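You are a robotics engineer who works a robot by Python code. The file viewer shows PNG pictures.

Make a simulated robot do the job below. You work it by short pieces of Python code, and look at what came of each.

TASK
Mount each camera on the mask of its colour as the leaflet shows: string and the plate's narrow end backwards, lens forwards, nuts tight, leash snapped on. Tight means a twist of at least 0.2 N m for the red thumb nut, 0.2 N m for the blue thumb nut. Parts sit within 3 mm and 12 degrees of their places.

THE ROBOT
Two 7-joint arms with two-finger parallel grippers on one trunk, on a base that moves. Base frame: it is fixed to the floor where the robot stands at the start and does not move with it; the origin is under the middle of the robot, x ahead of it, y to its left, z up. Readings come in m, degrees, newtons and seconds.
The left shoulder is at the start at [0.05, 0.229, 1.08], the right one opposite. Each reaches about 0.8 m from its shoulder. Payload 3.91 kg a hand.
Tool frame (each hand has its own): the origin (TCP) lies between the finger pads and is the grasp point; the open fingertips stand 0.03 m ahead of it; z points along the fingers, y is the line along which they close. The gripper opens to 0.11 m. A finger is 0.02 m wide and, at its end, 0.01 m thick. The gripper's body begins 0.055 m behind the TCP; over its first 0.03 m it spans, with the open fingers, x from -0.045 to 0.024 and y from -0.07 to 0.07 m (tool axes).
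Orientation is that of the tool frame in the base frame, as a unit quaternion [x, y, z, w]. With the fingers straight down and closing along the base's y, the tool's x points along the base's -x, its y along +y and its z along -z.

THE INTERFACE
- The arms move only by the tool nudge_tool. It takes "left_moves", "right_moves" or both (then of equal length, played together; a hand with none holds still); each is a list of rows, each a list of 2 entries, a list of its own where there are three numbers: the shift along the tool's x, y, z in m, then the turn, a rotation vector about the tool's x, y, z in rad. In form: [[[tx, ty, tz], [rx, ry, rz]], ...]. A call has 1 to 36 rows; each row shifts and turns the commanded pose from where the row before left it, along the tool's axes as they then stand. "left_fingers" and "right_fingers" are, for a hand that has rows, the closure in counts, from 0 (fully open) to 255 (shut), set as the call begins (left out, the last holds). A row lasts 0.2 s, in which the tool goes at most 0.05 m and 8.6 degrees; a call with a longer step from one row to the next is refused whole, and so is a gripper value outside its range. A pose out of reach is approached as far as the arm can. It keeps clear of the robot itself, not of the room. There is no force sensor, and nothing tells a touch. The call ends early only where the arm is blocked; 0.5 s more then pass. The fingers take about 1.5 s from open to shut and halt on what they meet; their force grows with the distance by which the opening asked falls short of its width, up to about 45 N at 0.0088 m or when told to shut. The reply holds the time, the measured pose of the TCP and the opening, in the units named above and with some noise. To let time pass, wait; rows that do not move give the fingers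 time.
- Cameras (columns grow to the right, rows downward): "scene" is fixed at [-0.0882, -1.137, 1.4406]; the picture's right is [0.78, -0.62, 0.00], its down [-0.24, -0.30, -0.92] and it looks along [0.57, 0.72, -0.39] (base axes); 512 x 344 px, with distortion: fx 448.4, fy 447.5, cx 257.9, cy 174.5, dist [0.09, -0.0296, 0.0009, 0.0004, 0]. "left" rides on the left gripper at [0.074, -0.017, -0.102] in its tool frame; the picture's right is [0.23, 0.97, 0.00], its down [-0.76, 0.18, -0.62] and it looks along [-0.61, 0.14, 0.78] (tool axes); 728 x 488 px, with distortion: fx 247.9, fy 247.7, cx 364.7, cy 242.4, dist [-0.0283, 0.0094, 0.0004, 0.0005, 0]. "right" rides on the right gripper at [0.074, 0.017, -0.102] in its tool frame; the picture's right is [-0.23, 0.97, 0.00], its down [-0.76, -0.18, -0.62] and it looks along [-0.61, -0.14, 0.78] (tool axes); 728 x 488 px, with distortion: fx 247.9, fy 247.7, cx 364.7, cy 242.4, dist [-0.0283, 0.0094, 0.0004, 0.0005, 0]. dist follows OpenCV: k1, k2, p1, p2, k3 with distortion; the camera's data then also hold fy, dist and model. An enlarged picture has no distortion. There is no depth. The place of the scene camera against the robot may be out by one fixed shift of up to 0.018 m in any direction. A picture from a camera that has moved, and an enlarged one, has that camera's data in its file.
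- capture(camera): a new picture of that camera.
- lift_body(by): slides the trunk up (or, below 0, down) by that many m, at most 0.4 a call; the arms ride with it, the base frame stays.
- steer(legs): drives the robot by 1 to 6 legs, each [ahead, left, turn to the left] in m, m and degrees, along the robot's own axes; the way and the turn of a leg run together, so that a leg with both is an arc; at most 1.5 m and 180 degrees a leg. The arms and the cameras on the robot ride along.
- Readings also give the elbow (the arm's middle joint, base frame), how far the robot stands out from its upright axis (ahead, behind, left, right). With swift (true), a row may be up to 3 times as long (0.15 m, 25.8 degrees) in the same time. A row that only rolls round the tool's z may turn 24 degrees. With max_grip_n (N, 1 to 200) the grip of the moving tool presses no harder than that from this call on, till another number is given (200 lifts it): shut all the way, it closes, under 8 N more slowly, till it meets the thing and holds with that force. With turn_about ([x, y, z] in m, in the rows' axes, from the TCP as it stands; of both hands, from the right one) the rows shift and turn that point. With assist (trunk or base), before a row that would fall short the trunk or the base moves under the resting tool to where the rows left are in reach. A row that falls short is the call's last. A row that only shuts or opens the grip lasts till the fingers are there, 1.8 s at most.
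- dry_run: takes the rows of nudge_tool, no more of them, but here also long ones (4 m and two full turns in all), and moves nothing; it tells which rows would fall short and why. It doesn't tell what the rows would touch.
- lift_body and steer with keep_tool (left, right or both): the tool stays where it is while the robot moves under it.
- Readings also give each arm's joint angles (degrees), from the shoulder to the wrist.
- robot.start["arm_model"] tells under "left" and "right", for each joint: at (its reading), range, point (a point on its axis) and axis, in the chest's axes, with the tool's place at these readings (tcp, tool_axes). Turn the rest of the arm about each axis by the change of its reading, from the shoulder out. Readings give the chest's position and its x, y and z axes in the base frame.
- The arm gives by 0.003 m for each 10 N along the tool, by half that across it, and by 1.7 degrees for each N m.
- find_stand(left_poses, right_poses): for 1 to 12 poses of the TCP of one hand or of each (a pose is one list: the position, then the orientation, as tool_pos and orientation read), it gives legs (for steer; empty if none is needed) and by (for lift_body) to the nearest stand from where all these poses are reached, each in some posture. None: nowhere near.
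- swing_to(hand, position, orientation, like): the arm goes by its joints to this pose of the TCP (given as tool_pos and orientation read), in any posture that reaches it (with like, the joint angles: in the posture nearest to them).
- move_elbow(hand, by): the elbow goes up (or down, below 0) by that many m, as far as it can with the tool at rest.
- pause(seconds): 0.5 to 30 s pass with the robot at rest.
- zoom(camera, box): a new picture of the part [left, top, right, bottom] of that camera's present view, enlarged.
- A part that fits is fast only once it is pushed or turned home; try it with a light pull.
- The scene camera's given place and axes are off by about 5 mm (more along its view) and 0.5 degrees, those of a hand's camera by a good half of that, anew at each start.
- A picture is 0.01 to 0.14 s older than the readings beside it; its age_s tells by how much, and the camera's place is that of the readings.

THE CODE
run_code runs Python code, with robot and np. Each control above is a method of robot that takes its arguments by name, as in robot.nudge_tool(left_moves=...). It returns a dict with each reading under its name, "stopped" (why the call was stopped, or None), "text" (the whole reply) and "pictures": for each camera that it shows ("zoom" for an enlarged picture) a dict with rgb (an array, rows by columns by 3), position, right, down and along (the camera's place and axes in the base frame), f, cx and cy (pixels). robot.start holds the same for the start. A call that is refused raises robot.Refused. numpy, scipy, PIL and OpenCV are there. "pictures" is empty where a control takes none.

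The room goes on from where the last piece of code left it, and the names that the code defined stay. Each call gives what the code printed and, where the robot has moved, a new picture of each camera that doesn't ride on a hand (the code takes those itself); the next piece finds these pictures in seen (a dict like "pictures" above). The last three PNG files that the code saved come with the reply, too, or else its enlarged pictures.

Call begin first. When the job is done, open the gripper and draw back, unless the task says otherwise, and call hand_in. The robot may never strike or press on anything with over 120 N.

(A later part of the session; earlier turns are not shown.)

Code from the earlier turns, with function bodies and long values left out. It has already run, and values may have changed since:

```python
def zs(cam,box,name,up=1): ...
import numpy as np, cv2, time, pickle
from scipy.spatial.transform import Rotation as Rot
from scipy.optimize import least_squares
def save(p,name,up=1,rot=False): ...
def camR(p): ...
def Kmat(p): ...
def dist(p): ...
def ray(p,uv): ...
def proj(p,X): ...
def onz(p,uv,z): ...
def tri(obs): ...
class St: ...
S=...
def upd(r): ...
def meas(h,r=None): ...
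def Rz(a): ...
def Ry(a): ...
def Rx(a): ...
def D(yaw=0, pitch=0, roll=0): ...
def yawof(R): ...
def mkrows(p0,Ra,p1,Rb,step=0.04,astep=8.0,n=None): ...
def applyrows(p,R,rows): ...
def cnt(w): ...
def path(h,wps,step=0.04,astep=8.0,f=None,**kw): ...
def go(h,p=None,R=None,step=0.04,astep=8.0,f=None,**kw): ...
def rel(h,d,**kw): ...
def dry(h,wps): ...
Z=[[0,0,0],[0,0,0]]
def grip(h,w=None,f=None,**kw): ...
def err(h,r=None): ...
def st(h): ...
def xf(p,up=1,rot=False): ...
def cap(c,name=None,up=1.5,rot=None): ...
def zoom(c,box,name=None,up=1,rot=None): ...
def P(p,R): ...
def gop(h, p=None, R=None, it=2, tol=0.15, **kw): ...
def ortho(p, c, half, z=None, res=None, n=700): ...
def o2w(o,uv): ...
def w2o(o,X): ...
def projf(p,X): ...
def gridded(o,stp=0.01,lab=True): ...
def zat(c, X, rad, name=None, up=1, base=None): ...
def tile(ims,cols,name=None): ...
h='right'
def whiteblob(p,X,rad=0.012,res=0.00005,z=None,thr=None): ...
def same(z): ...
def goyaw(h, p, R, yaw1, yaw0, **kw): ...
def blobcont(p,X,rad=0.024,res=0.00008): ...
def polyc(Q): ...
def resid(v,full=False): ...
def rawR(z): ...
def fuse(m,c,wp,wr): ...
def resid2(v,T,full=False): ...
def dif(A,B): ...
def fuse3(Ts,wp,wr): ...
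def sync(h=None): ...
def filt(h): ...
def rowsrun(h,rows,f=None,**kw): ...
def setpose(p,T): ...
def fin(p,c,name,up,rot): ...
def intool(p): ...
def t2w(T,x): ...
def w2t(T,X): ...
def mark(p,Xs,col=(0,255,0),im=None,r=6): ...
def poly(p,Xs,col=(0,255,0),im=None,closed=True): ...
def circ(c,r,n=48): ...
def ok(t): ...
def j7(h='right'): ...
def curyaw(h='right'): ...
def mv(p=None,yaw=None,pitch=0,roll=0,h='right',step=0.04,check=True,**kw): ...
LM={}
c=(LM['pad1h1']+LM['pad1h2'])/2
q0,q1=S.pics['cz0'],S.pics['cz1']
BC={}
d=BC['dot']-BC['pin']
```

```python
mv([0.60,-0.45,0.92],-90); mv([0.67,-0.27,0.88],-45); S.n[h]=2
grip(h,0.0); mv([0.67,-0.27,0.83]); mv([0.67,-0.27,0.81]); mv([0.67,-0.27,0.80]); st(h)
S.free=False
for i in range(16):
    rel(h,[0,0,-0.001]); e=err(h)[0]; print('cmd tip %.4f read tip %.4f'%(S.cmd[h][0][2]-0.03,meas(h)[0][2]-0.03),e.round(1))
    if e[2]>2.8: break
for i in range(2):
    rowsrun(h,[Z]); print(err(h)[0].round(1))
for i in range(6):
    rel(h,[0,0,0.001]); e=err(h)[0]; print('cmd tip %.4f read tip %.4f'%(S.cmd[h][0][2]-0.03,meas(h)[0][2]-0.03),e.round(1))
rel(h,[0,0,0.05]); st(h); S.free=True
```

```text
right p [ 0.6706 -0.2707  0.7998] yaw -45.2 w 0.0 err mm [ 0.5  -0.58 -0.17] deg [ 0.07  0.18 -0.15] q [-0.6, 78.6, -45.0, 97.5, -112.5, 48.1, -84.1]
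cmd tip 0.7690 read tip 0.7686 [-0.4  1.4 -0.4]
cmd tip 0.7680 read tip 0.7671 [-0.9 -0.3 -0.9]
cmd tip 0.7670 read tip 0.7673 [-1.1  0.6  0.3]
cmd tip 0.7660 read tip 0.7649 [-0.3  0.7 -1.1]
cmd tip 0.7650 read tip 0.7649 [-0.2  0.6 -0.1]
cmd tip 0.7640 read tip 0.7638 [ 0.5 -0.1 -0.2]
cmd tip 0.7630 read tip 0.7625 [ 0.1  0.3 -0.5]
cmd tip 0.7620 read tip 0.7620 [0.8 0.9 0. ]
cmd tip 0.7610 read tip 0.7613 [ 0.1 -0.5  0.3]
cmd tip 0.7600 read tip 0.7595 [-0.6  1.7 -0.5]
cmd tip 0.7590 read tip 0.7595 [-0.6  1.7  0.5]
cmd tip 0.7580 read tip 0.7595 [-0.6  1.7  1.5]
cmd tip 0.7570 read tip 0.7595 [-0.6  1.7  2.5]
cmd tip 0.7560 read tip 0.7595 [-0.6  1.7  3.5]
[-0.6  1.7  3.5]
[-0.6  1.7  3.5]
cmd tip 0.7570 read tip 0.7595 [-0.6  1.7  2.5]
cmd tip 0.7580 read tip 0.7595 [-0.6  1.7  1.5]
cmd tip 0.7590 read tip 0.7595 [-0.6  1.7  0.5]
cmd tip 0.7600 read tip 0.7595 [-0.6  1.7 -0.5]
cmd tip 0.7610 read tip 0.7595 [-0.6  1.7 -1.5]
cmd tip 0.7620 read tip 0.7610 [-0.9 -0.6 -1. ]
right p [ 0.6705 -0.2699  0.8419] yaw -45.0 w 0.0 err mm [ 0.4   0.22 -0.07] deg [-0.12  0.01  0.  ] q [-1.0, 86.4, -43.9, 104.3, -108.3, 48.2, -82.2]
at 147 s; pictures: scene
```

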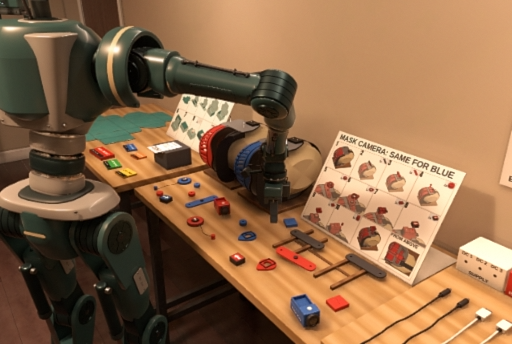

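```python
lib5=r'''
from scipy.ndimage import map_coordinates, gaussian_filter
def fitcirc(p,X,r,win=0.0012,res=0.00004,fixr=False,arc=None,pol=0,it=3,ch=None,ret=False):
    # circle on the plane z=X[2] of picture p; arc=(a0,a1) in degrees about +z from +x; pol=+1: brighter outside
    o=ortho(p,X,r+2*win+0.002,res=res);im=gaussian_filter(o['rgb'].astype(float),(1.5,1.5,0))
    c=np.array(X,float);A=np.radians(np.linspace(*(arc or (0,357)),120));rr=r
    for k in range(it):
        w=win/(1+k);t=np.arange(-w,w,res/2)+rr
        Px=c[0]+np.outer(np.cos(A),t);Py=c[1]+np.outer(np.sin(A),t)
        U=(o['c'][1]-Py)/res+(o['W']-1)/2;V=(o['c'][0]-Px)/res+(o['H']-1)/2
        G=np.stack([np.gradient(map_coordinates(im[...,j],[V,U],order=1,mode='nearest'),axis=1) for j in range(3)],-1)
        g=np.linalg.norm(G,axis=-1) if pol==0 else pol*(G.sum(-1) if ch is None else G@np.array(ch,float))
        j=g.argmax(1);i=np.arange(len(A));E=np.stack([Px[i,j],Py[i,j]],1)
        fn=lambda v:(np.linalg.norm(E-v[:2],axis=1)-(r if fixr else v[2]))*1000
        s=least_squares(fn,[c[0],c[1],rr],loss='cauchy',f_scale=0.08,x_scale=1e-3);c[:2]=s.x[:2];rr=r if fixr else s.x[2]
    q=np.mean(np.abs(s.fun)<0.15)
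    im=o['rgb'].copy();uv=w2o(o,c);cv2.circle(im,(int(uv[0]*16),int(uv[1]*16)),int(rr/res*16),(0,255,0),1,cv2.LINE_AA,4)
    S.dbg=getattr(S,'dbg',[])[-11:]+[cv2.resize(im,(300,300),interpolation=cv2.INTER_AREA)]
    return c,rr,q
def showdbg(n=4,name='dbg'): tile(S.dbg[-n:],min(n,4),name)
def down(dz,step=0.001,lim=2.5,h='right',verbose=True,d=(0,0,-1)):
    # step along d until the reading lags by lim mm
    S.free=False;d=np.array(d,float);out=[];n=int(round(dz/step))
    for i in range(n):
        rel(h,d*step);e=err(h)[0];lag=-e@d;out.append('%.1f:%.1f'%(S.cmd[h][0][2]*1000,lag))
        if lag>lim: break
    if verbose: print('z:lag',' '.join(out),'| err',e.round(1),err(h)[1].round(2))
    return lag
def settle(p=None,yaw=None,n=4,h='right',**kw):
    # a few small moves in free air, to learn the offset between command and reading here
    S.free=True;mv(p,yaw,**kw);S.n[h]=1;p=np.array(p if p is not None else S.cmd[h][0],float);R=S.cmd[h][1].copy()
    R=D(S.yaw,kw.get('pitch',0),kw.get('roll',0))
    for i in range(n): go(h,p+[0,0,0.003*((n-i+1)%2)],R)
    go(h,p,R)
def zt(x,rad,name=None,up=1.5,h='right'):
    return zat(h,t2w(S.cmd[h],x),rad,name,up)
'''
open('/workdir/lib5.py','w').write(lib5); exec(lib5)
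grip(h,0.048)
settle([0.7256,-0.3515,0.83],-90); st(h)
z=zat(h,[0.7256,-0.3515,0.7735],0.065,'z1',1.5)
a=fitcirc(z,[0.7257,-0.3037,0.7735],0.0031); b=fitcirc(z,[0.7255,-0.3993,0.7735],0.0031); print(a,b,np.linalg.norm(a[0]-b[0])); showdbg(2)
```

```text
right p [ 0.7263 -0.3505  0.8306] yaw -89.8 w 0.0477 err mm [0.58 0.83 0.5 ] deg [-0.    0.    0.14] q [-0.8, 84.3, -42.3, 83.9, -92.1, 46.6, -63.2]
(array([ 0.7262, -0.303 ,  0.7735]), np.float64(0.0032502997232134213), np.float64(1.0)) (array([ 0.7261, -0.3993,  0.7735]), np.float64(0.003207000913520737), np.float64(0.9583333333333334)) 0.0963252202643966
at 152 s; pictures: scene, z1.png, dbg.png
```

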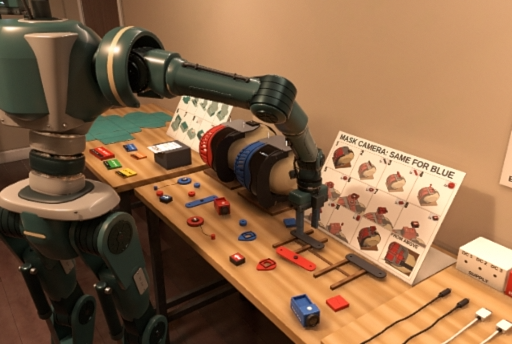

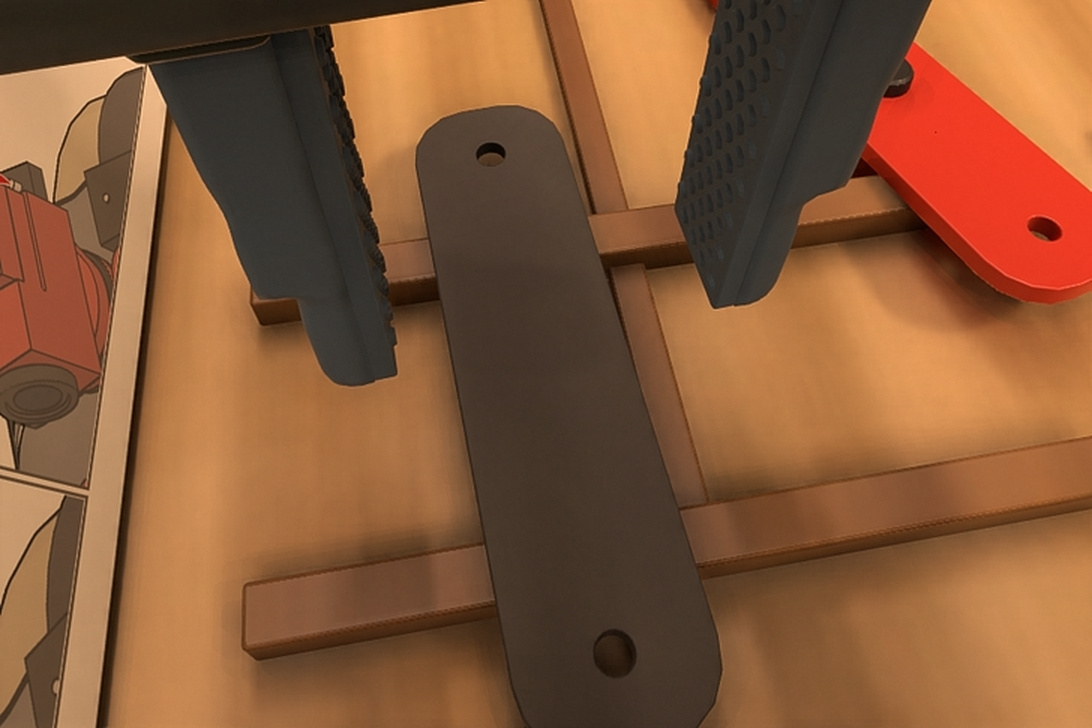

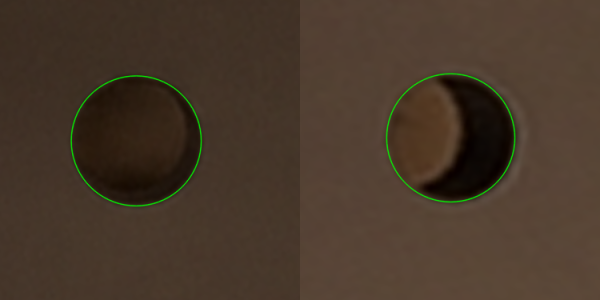

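```python
mv([0.726,-0.3512,0.803],-90,step=0.02); down(0.005); 
print(grip(h,0.0,max_grip_n=20)); rowsrun(h,[Z,Z]); st(h)
rel(h,[0,0,0.03],step=0.01); S.free=True; st(h)
z=zt([0,0,0.024],0.07,'z1'); q=intool(z)
a=fitcirc(q,[0.048,0,0.024],0.0032,win=0.002); b=fitcirc(q,[-0.048,0,0.024],0.0032,win=0.002); print(a,b,np.linalg.norm(a[0]-b[0])); showdbg(2)
```

```text
z:lag 801.9:-1.2 800.9:-0.5 799.9:0.4 798.9:-0.8 797.9:0.2 | err [-0.3  0.7  0.2] [-0.07  0.07  0.14]
0.0311
right p [ 0.7244 -0.3519  0.7984] yaw -89.8 w 0.0311 err mm [-1.5  -0.73  0.54] deg [-0.07 -0.09  0.14] q [0.5, 78.3, -42.7, 78.6, -95.5, 46.8, -64.7]
right p [ 0.7251 -0.3512  0.8293] yaw -89.8 w 0.0311 err mm [-0.8  -0.03  1.44] deg [-0.07 -0.09  0.14] q [-0.8, 84.0, -42.3, 83.8, -92.5, 46.5, -63.0]
(array([ 0.0479, -0.    ,  0.024 ]), np.float64(0.0032437230893912327), np.float64(0.725)) (array([-0.0479,  0.0001,  0.024 ]), np.float64(0.0030938216974842093), np.float64(0.9416666666666667)) 0.0957819498677318
at 159 s; pictures: scene, z1.png, dbg.png
```

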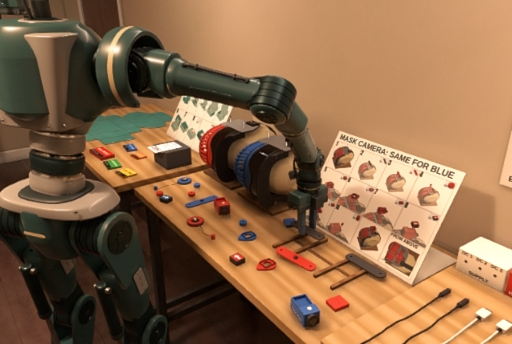

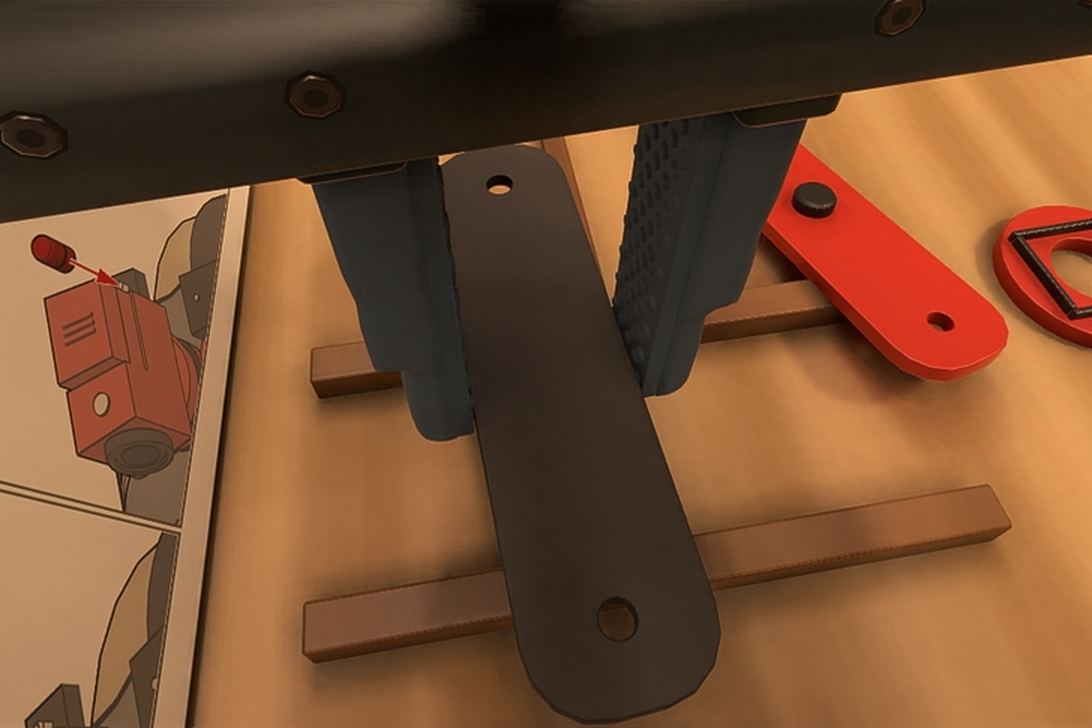

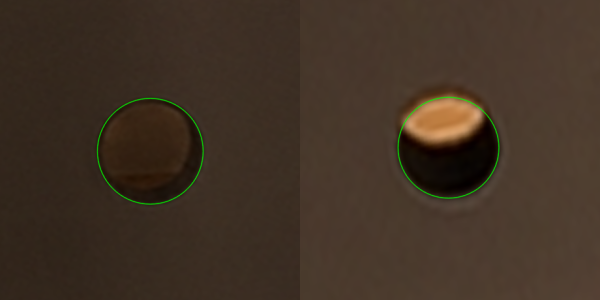

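```python
mv([0.70,-0.35,1.08]); mv([0.87,-0.0712,1.08],-93.4)
settle([0.879,-0.0726,1.024],-93.4); st(h)
z=zt([0,-0.01,0.03],0.065,'z1'); q=intool(z)
T=z['T']; print(w2t(T,LM['b1']),w2t(T,LM['b2']))
save(mark(z,[LM['b1'],LM['b2']]),'z1.png')
a=fitcirc(z,LM['b1'],0.00165,win=0.0008); b=fitcirc(z,LM['b2'],0.00165,win=0.0008); print(a,b,np.linalg.norm(a[0]-b[0])); showdbg(2)
```

```text
right p [ 0.8785 -0.0732  1.0233] yaw -93.3 w 0.0311 err mm [-0.5 -0.6 -0.7] deg [ 0.08 -0.08  0.08] q [-65.9, 143.3, 25.1, 65.4, -45.6, 58.5, -52.6]
[ 0.0482 -0.0229  0.0349] [-0.0477 -0.0231  0.0346]
(array([ 0.8585, -0.023 ,  0.9893]), np.float64(0.0015201589136891412), np.float64(1.0)) (array([ 0.853 , -0.1183,  0.9895]), np.float64(0.0014790675315702398), np.float64(1.0)) 0.09543530498915485
at 166 s; pictures: scene, z1.png, dbg.png
```

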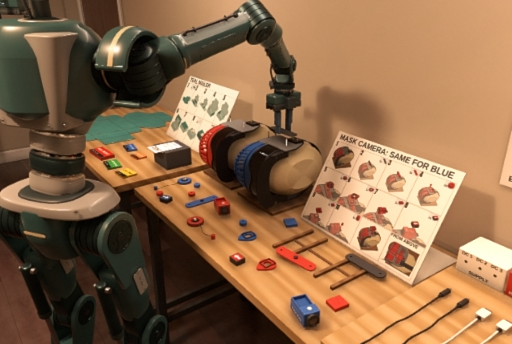

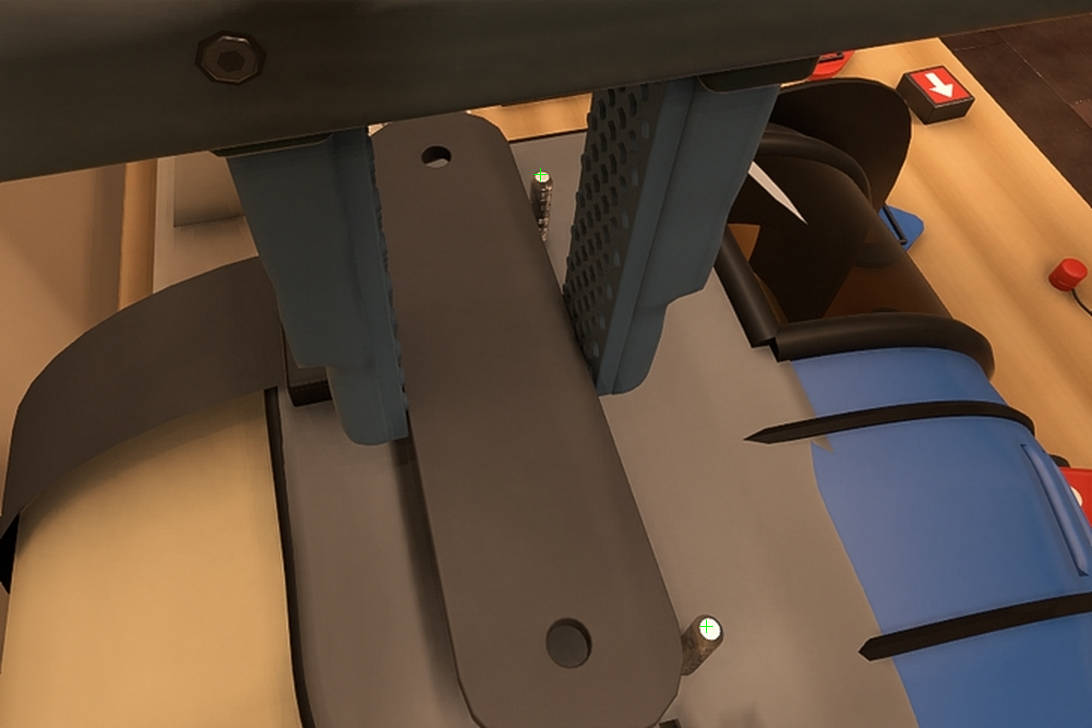

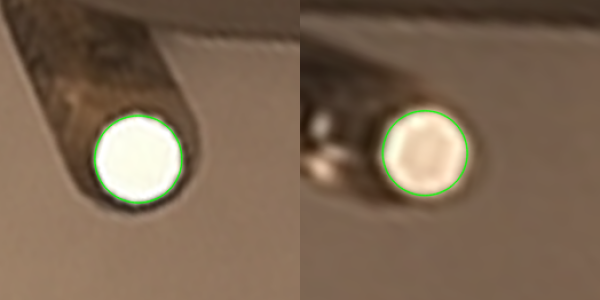

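```python
rel(h,[0,0,0.02])
r=upd(robot.move_elbow(hand=h,by=-0.12)); print(r['text']); st(h)
```

```text
time: 167.9
left_tool_pos: [0.2715, 0.5192, 1.2969]
left_orientation: [-0.258, 0.966, 0.001, 0.0]
left_width: 0.1098
left_joint angles: [169.5, 76.2, -137.1, 106.9, -65.6, 115.2, -151.1]
left_elbow: [0.0073, 0.4949, 1.3544]
right_tool_pos: [0.88, -0.0711, 1.0448]
right_orientation: [0.727, 0.686, 0.001, 0.0]
right_width: 0.0311
right_joint angles: [-65.9, 139.3, 33.8, 65.8, -53.9, 64.5, -49.2]
right_elbow: [0.6496, -0.227, 1.3546]
right hand out of reach, approached as far as the arm can: row 1
trunk travel left (down, up): [-0.49, 0.013]
robot x, y, heading: [0.2019, -0.0001, 30.0]
stands out: [0.634, 0.295, 0.592, 0.494]
chest position: [0.1992, 0.0004, 1.2687]
chest axes: [[0.8661, 0.4999, 0.0001], [-0.4999, 0.8661, 0.0002], [0.0, -0.0002, 1.0]]
right p [ 0.88   -0.0711  1.0448] yaw -93.3 w 0.0311 err mm [0.83 1.2  0.65] deg [ 0.07 -0.07  0.06] q [-65.9, 139.3, 33.8, 65.8, -53.9, 64.5, -49.2]
at 168 s; pictures: scene
```

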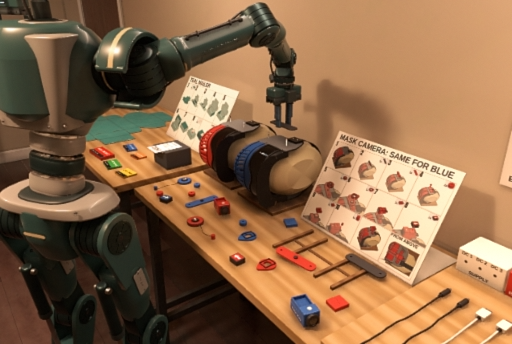

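```python
lib6=r'''
def rowsrun(h,rows,f=None,**kw):
    r=None
    for i in range(0,len(rows),36):
        a={h+'_moves':rows[i:i+36]}
        if f is not None and i==0: a[h+'_fingers']=int(f)
        r=upd(robot.nudge_tool(**a,**kw))
        S.cmd[h]=applyrows(*S.cmd[h],rows[i:i+36])
        extra=[l for l in r['text'].split('\n') if ('short' in l or 'block' in l or 'out of reach' in l)]
        if r['stopped'] or extra:
            print('STOPPED',r['stopped'],extra); sync(h); raise RuntimeError('stopped')
        filt(h)
    return r
def P(p,R): return [float(x) for x in p]+[float(x) for x in Rot.from_matrix(R).as_quat()]
def swing(p,yaw,like,h='right'):
    q=P(p,D(yaw));r=upd(robot.swing_to(hand=h,position=q[:3],orientation=q[3:],like=[float(a) for a in like]))
    sync(h);S.yaw=yaw;st(h)
    if r['stopped']: print('STOPPED',r['stopped'])
def elbow(by,h='right'):
    r=upd(robot.move_elbow(hand=h,by=by));S.n[h]=1;print('elbow',r[h+'_elbow'],r[h+'_joint angles'])
'''
open('/workdir/lib6.py','w').write(lib6); exec(lib6)
sync(h); rel(h,[0,0,0.08]); st(h)
mv([0.78,-0.12,1.14],-93); st(h)
swing([0.78,-0.12,1.14],-93,[75,45,-65,90,-100,105,-40])
```

```text
right p [ 0.8793 -0.0713  1.1253] yaw -93.3 w 0.0311 err mm [-0.35 -0.1   0.25] deg [0. 0. 0.] q [-56.5, 139.5, 33.4, 65.9, -52.3, 73.4, -49.7]
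right p [ 0.7799 -0.1215  1.1414] yaw -93.2 w 0.0311 err mm [-0.07 -1.    0.93] deg [-0.16  0.06 -0.16] q [-34.3, 124.2, 24.4, 97.6, -63.5, 73.4, -35.8]
right p [ 0.7804 -0.12    1.14  ] yaw -92.9 w 0.0311 err mm [0. 0. 0.] deg [0. 0. 0.] q [93.5, 70.6, -85.4, 98.1, -87.8, 97.7, -29.3]
at 175 s; pictures: scene
```

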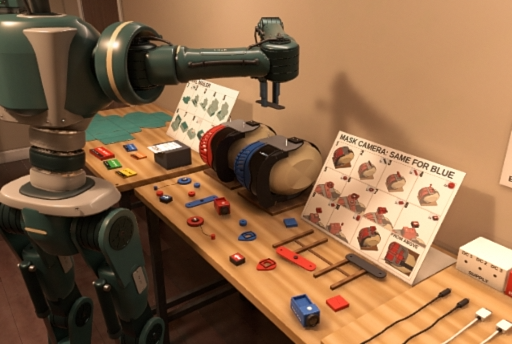

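```python
def pair(q,c,r,half=0.048,win=0.001,ang=0,**kw):
    # two circles 2*half apart, in a tool-frame picture; depth from their spacing
    c=np.array(c,float);u=np.array([np.cos(np.radians(ang)),np.sin(np.radians(ang)),0])
    a=fitcirc(q,c+u*half,r,win=win,**kw);b=fitcirc(q,c-u*half,r,win=win,**kw)
    s=2*half/np.linalg.norm(a[0]-b[0]);o=q['position'];A=o+(a[0]-o)*s;B=o+(b[0]-o)*s
    print('pair',(A*1000).round(2),(B*1000).round(2),'r %.2f %.2f q %.2f %.2f'%(a[1]*1000,b[1]*1000,a[2],b[2]))
    return A,B
settle([0.879,-0.0726,1.022],-93.4,n=6); st(h)
z=zt([0,-0.01,0.03],0.065,'z1'); q=intool(z)
HA,HB=pair(q,[0,0,0.024],0.0032)
SA,SB=pair(q,w2t(z['T'],(LM['b1']+LM['b2'])/2),0.0015,win=0.0012,pol=-1); showdbg(4)
print(t2w(z['T'],SA),t2w(z['T'],SB))
```

```text
right p [ 0.8787 -0.0729  1.0232] yaw -93.4 w 0.0311 err mm [-0.26 -0.26  1.05] deg [ 0.    0.14 -0.  ] q [81.1, 50.6, -86.8, 64.6, -93.5, 84.4, -42.6]
pair [47.71 -0.09 24.14] [-48.29   0.04  24.14] r 3.23 3.11 q 1.00 0.97
pair [ 47.91 -24.16  33.34] [-48.09 -24.07  33.34] r 1.53 1.51 q 1.00 1.00
[ 0.858  -0.0237  0.9893] [ 0.8524 -0.1195  0.9894]
at 180 s; pictures: scene, z1.png, dbg.png
```

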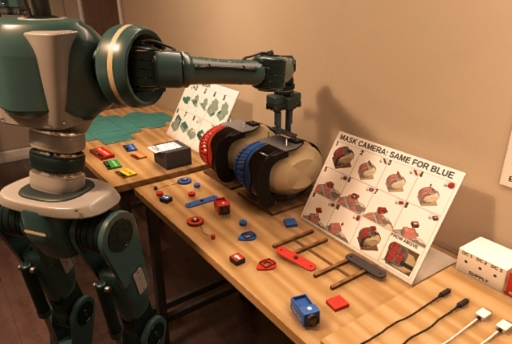

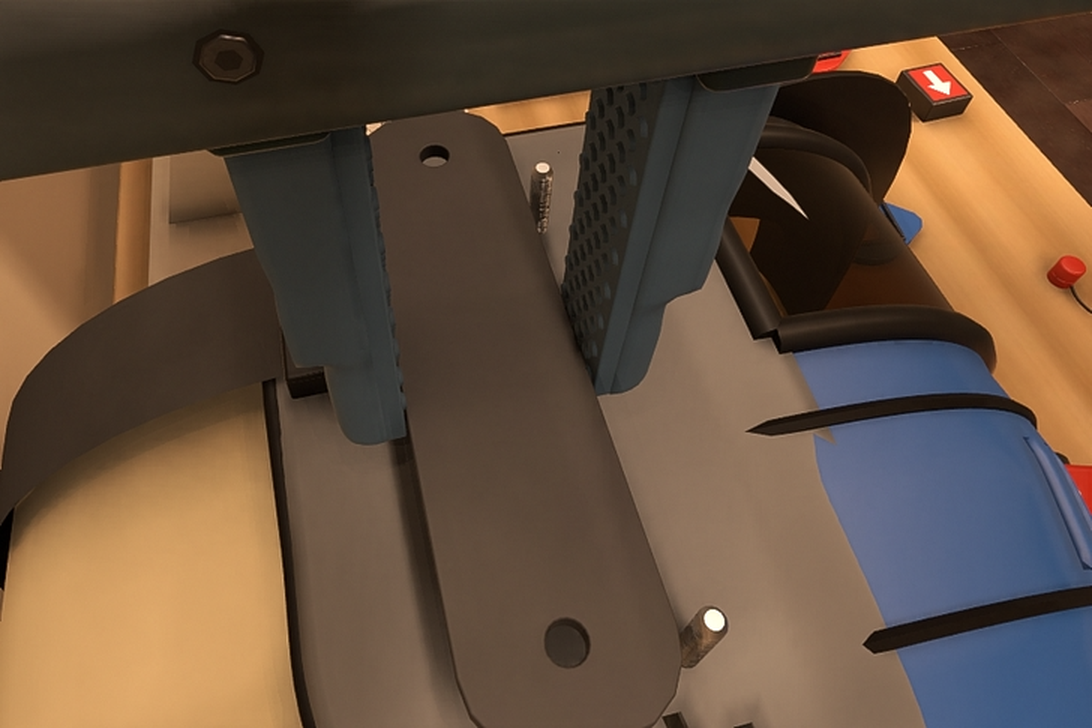

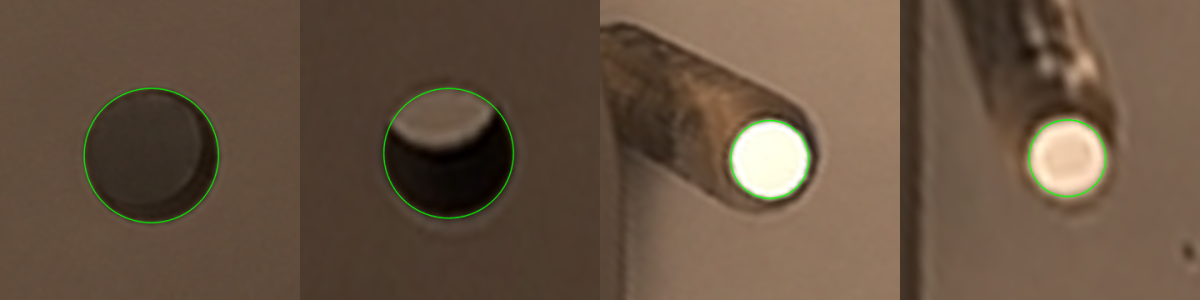

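```python
def relt(d,h='right',**kw): return rel(h,S.cmd[h][1]@np.array(d,float),**kw)
S.free=False
d=(SA+SB)/2-(HA+HB)/2; d[2]=0; relt(d,step=0.01); relt([0,0,0.0036]); st(h)
z=zt([0.048,0,0.028],0.012,'z1'); q=intool(z)
im=poly(q,circ(HA,0.0032)); im=poly(q,circ(HA+[0,0,0.0056],0.0015),im=im,col=(255,0,0)); save(im,'z1.png')
s=fitcirc(q,HA+[0,0,0.0056],0.0015,win=0.001,pol=-1); print(s,(s[0]-HA)*1000)
```

```text
right p [ 0.8551 -0.07    1.0187] yaw -93.4 w 0.0311 err mm [0.18 1.01 0.14] deg [ 0.    0.14 -0.  ] q [80.2, 54.0, -86.9, 73.1, -94.1, 83.8, -37.5]
(array([0.0474, 0.0007, 0.0297]), np.float64(0.0014963318351394503), np.float64(1.0)) [-0.265   0.7514  5.6   ]
at 182 s; pictures: scene, z1.png
```

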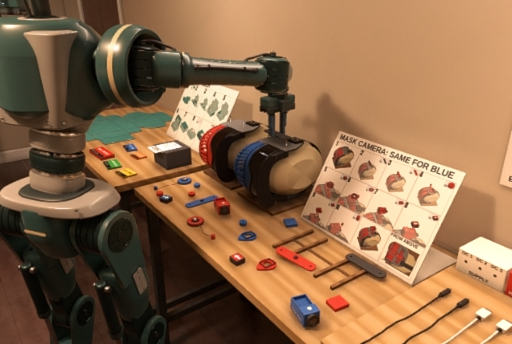

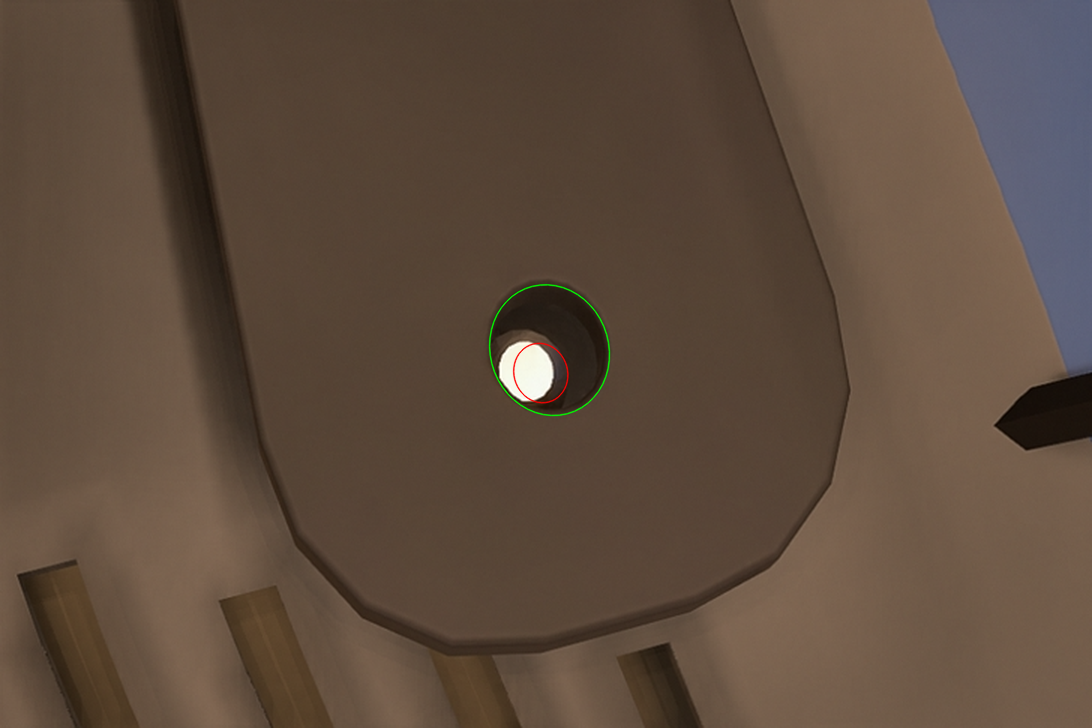

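```python
relt([-0.0001,0.0005,0]); down(0.008)
z=zt([0,0,0.024],0.065,'z1'); q=intool(z); pair(q,[0,0,0.024],0.0032); showdbg(2)
```

```text
z:lag 1017.6:-0.6 1016.6:-0.1 1015.6:-0.5 1014.6:-1.0 1013.6:-0.1 1012.6:0.9 1011.6:1.3 1010.6:0.4 | err [1.1 0.2 0.4] [-0.08  0.06 -0.  ]
pair [47.56 -0.12 24.27] [-48.44  -0.52  24.27] r 3.17 2.75 q 0.78 0.51
at 186 s; pictures: scene, z1.png, dbg.png
```

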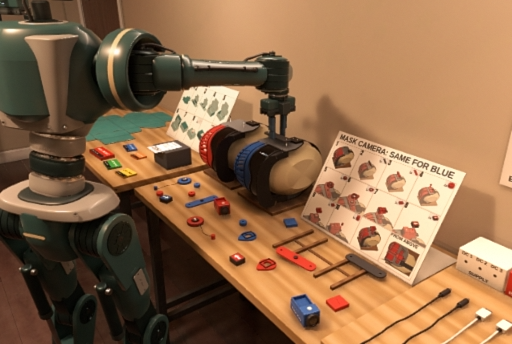

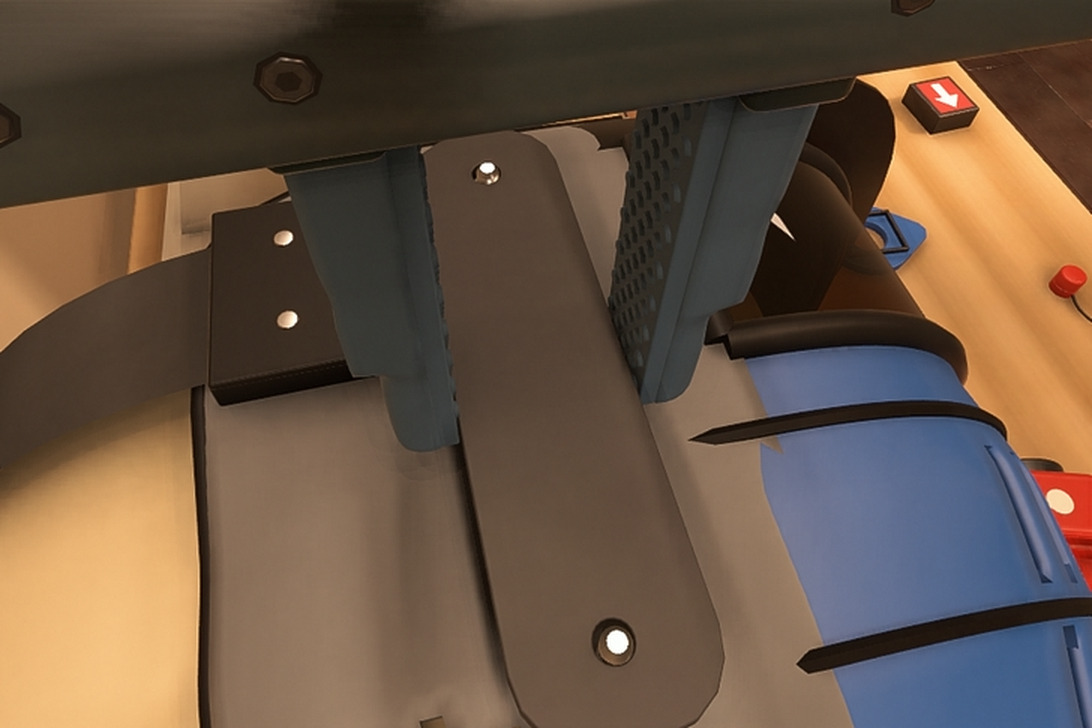

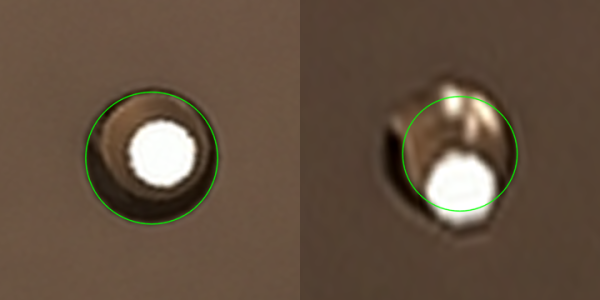

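```python
down(0.02,lim=1.8)
z=zt([0,0,0.024],0.065,'z1')
```

```text
z:lag 1009.6:-0.9 1008.6:-0.5 1007.6:0.4 1006.6:-0.4 1005.6:0.8 1004.6:-0.7 1003.6:-1.4 1002.6:-1.4 1001.6:-0.3 1000.6:-0.3 999.6:-0.3 998.6:-0.5 997.6:0.0 996.6:1.0 995.6:2.0 | err [-0.1  0.5  2. ] [ 0.08  0.06 -0.  ]
at 193 s; pictures: scene, z1.png
```

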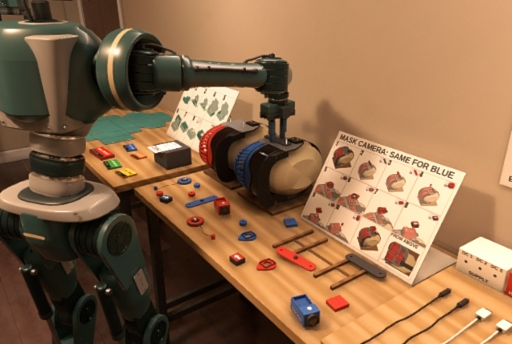

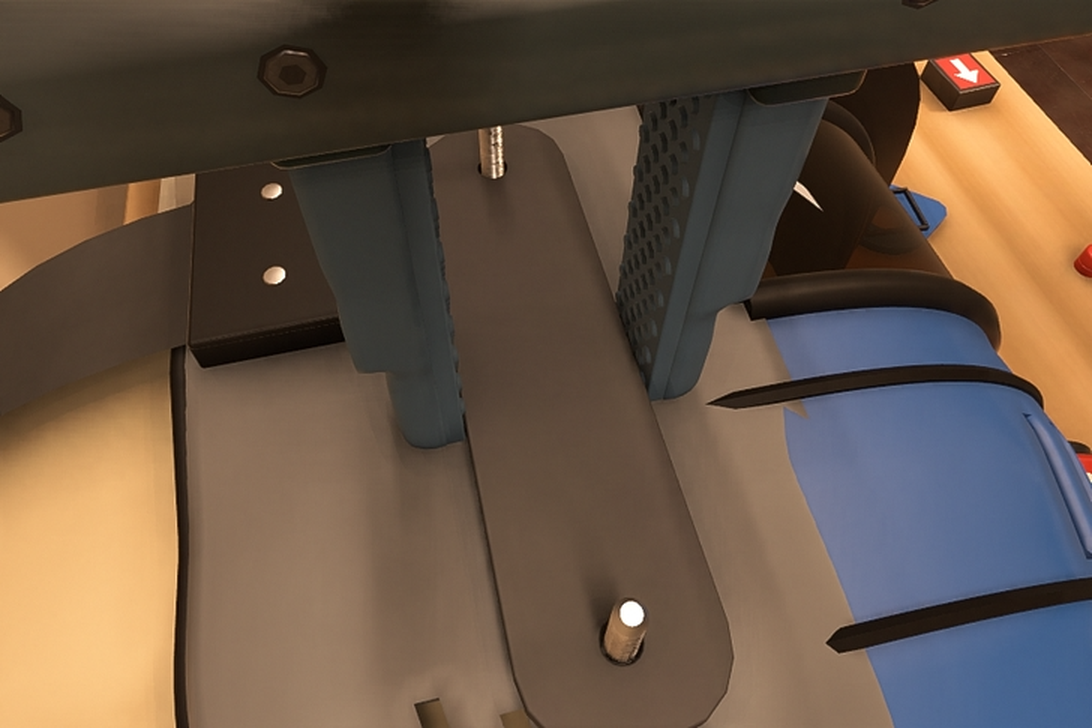

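```python
rel(h,[0,0,0.0024]); grip(h,0.041); rel(h,[0,0,0.04],step=0.02); S.free=True
z=zt([0,0,0.066],0.07,'z1')
mv([0.80,-0.07,1.10]); mv([0.60,0.08,1.08],0); grip(h,0.11); settle([0.59,0.10,0.92],0); st(h)
cap(h,'d0'); zat(h,[0.62,0.07,0.765],0.07,'dz0',1.5)
```

```text
right p [0.5889 0.1001 0.9195] yaw 0.2 w 0.1099 err mm [-0.92  0.08 -0.42] deg [-0.29 -0.19  0.19] q [71.5, 34.0, -99.0, 107.0, -111.1, 76.9, -73.5]
at 204 s; pictures: scene, z1.png, d0.png, dz0.png
```

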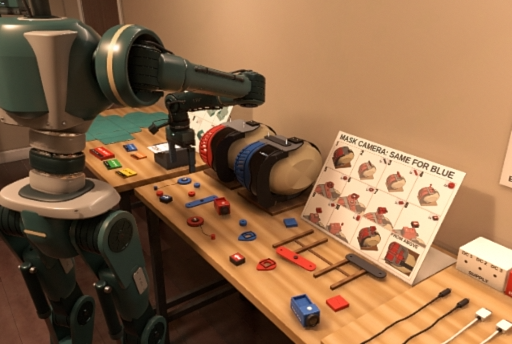

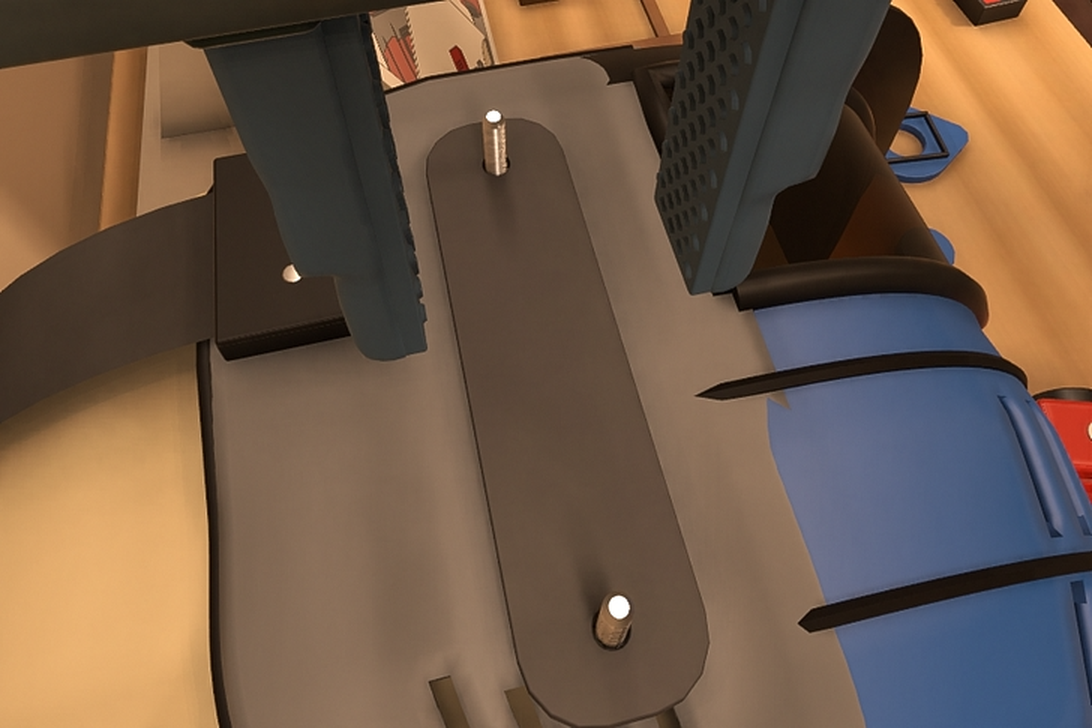

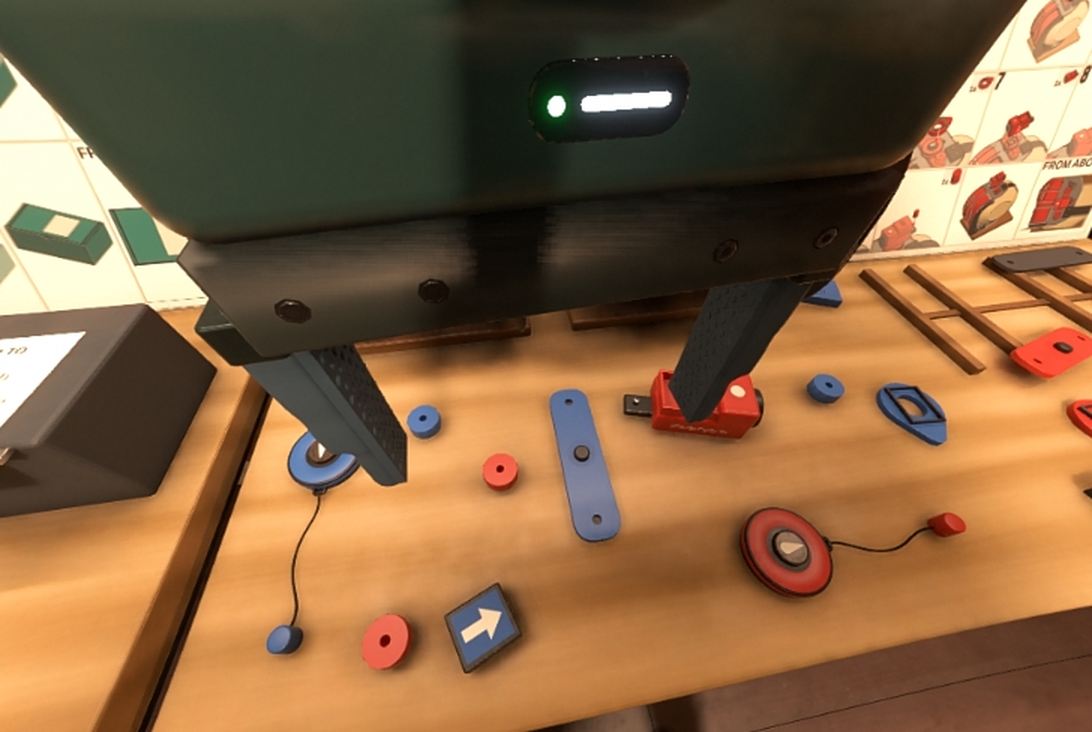

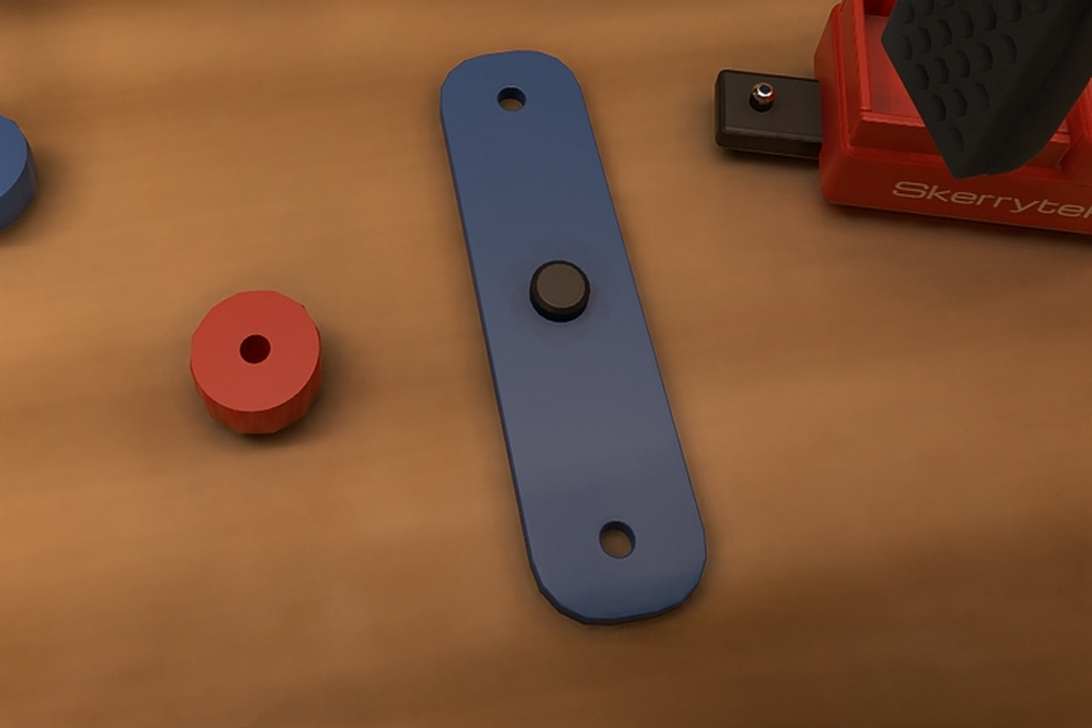

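```python
z=S.pics['dz0']
A=onz(z,(511,98),0.764);B=onz(z,(617,539),0.764)
a=fitcirc(z,A,0.0032);b=fitcirc(z,B,0.0032);print(a,b,np.linalg.norm(a[0]-b[0]))
s=0.096/np.linalg.norm(a[0]-b[0]);o=z['position'];A=o+(a[0]-o)*s;B=o+(b[0]-o)*s;print(A,B)
c=(A+B)/2; ang=np.degrees(np.arctan2(*(A-B)[[1,0]])); print(c,ang)
grip(h,0.046); settle([c[0],c[1],0.83],ang); st(h)
z2=zt([0,0,0.064],0.07,'z1')
A2,B2=pair(intool(z2),[0,0,0.066],0.0032,win=0.002); print(t2w(z2['T'],A2),t2w(z2['T'],B2)); showdbg(2)
save(gridded(ortho(intool(z2),(A2+B2)/2,(0.065,0.025),n=900),0.005),'o.png')
```

```text
(array([0.6805, 0.0601, 0.764 ]), np.float64(0.0032249018800883356), np.float64(1.0)) (array([0.5845, 0.0661, 0.764 ]), np.float64(0.0032992179026950187), np.float64(1.0)) 0.09618417156073715
[0.6802 0.0602 0.7645] [0.5843 0.0662 0.7645]
[0.6322 0.0632 0.7645] -3.553550069625218
right p [0.6316 0.0636 0.8292] yaw -3.6 w 0.0462 err mm [-0.64  0.42 -0.8 ] deg [ 0.23 -0.01  0.  ] q [64.1, 36.8, -103.2, 94.5, -115.2, 64.4, -80.4]
pair [47.41 -0.19 65.26] [-48.59  -0.1   65.26] r 3.21 3.20 q 0.85 0.94
[0.5846 0.0659 0.7645] [0.6805 0.06   0.7644]
at 211 s; pictures: scene, z1.png, dbg.png, o.png
```

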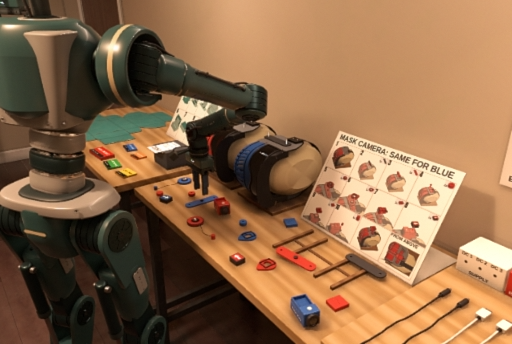

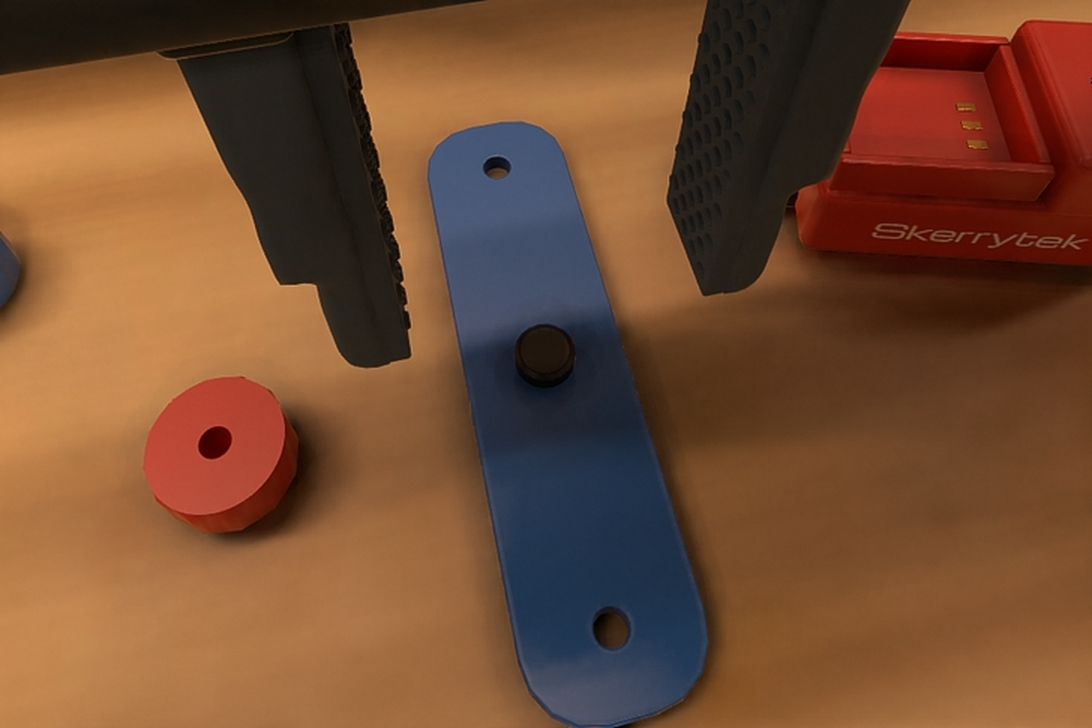

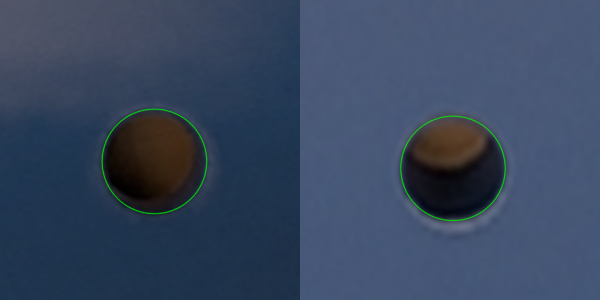

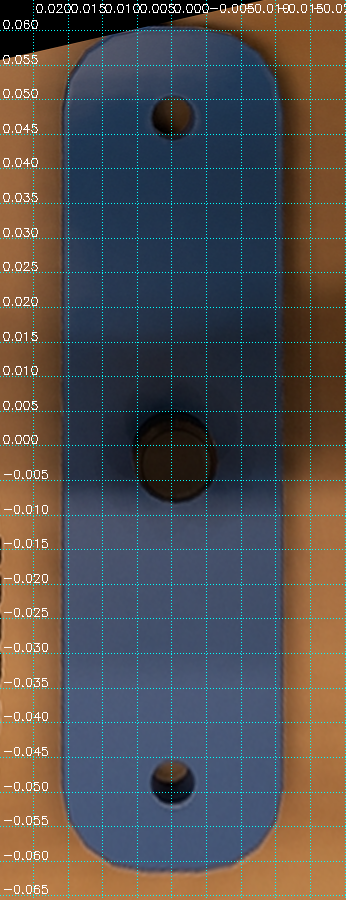

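```python
print(onz(z,(715,72),0.771),onz(z,(717,135),0.771),onz(z,(822,195),0.764))
grip(h,0.042)
mv([0.6325,0.063,0.796],ang,step=0.015); lag=down(0.009,lim=1.6)
```

```text
[0.6732 0.0159 0.771 ] [0.6576 0.0212 0.771 ] [0.6425 0.0019 0.764 ]
z:lag 795.0:0.9 794.0:1.1 793.0:-0.1 792.0:0.4 791.0:0.9 790.0:-0.4 789.0:0.6 788.0:1.5 787.0:2.5 | err [0.2 0.1 2.5] [ 0.01 -0.21  0.12]
at 217 s; pictures: scene
```

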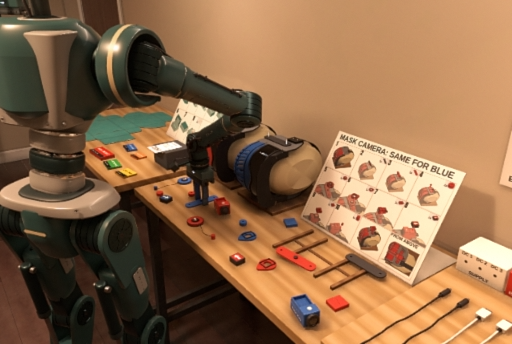

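```python
rel(h,[0,0,0.0033]); st(h)
print(grip(h,0.0,max_grip_n=25)); rowsrun(h,[Z,Z]); st(h)
rel(h,[0,0,0.04],step=0.01); S.free=True; st(h)
z=zt([0,0,0.026],0.07,'z1'); q=intool(z)
HA,HB=pair(q,[0,0,0.026],0.0032,win=0.0015); showdbg(2)
```

```text
right p [0.6314 0.0643 0.7904] yaw -3.4 w 0.0422 err mm [-0.8   1.26  0.13] deg [-0.1  -0.21  0.12] q [60.2, 33.8, -104.2, 88.0, -117.2, 60.4, -81.7]
0.0309
right p [0.6316 0.0643 0.7906] yaw -3.4 w 0.0309 err mm [-0.6   1.26  0.33] deg [-0.1  -0.21  0.12] q [60.2, 33.8, -104.2, 88.0, -117.2, 60.5, -81.7]
right p [0.6316 0.0642 0.8301] yaw -3.4 w 0.0309 err mm [-0.6   1.16 -0.17] deg [-0.1  -0.21  0.12] q [64.0, 36.7, -102.9, 94.8, -115.6, 64.9, -80.2]
pair [47.64  0.49 25.59] [-48.36   0.12  25.59] r 2.66 3.09 q 0.66 0.95
at 220 s; pictures: scene, z1.png, dbg.png
```

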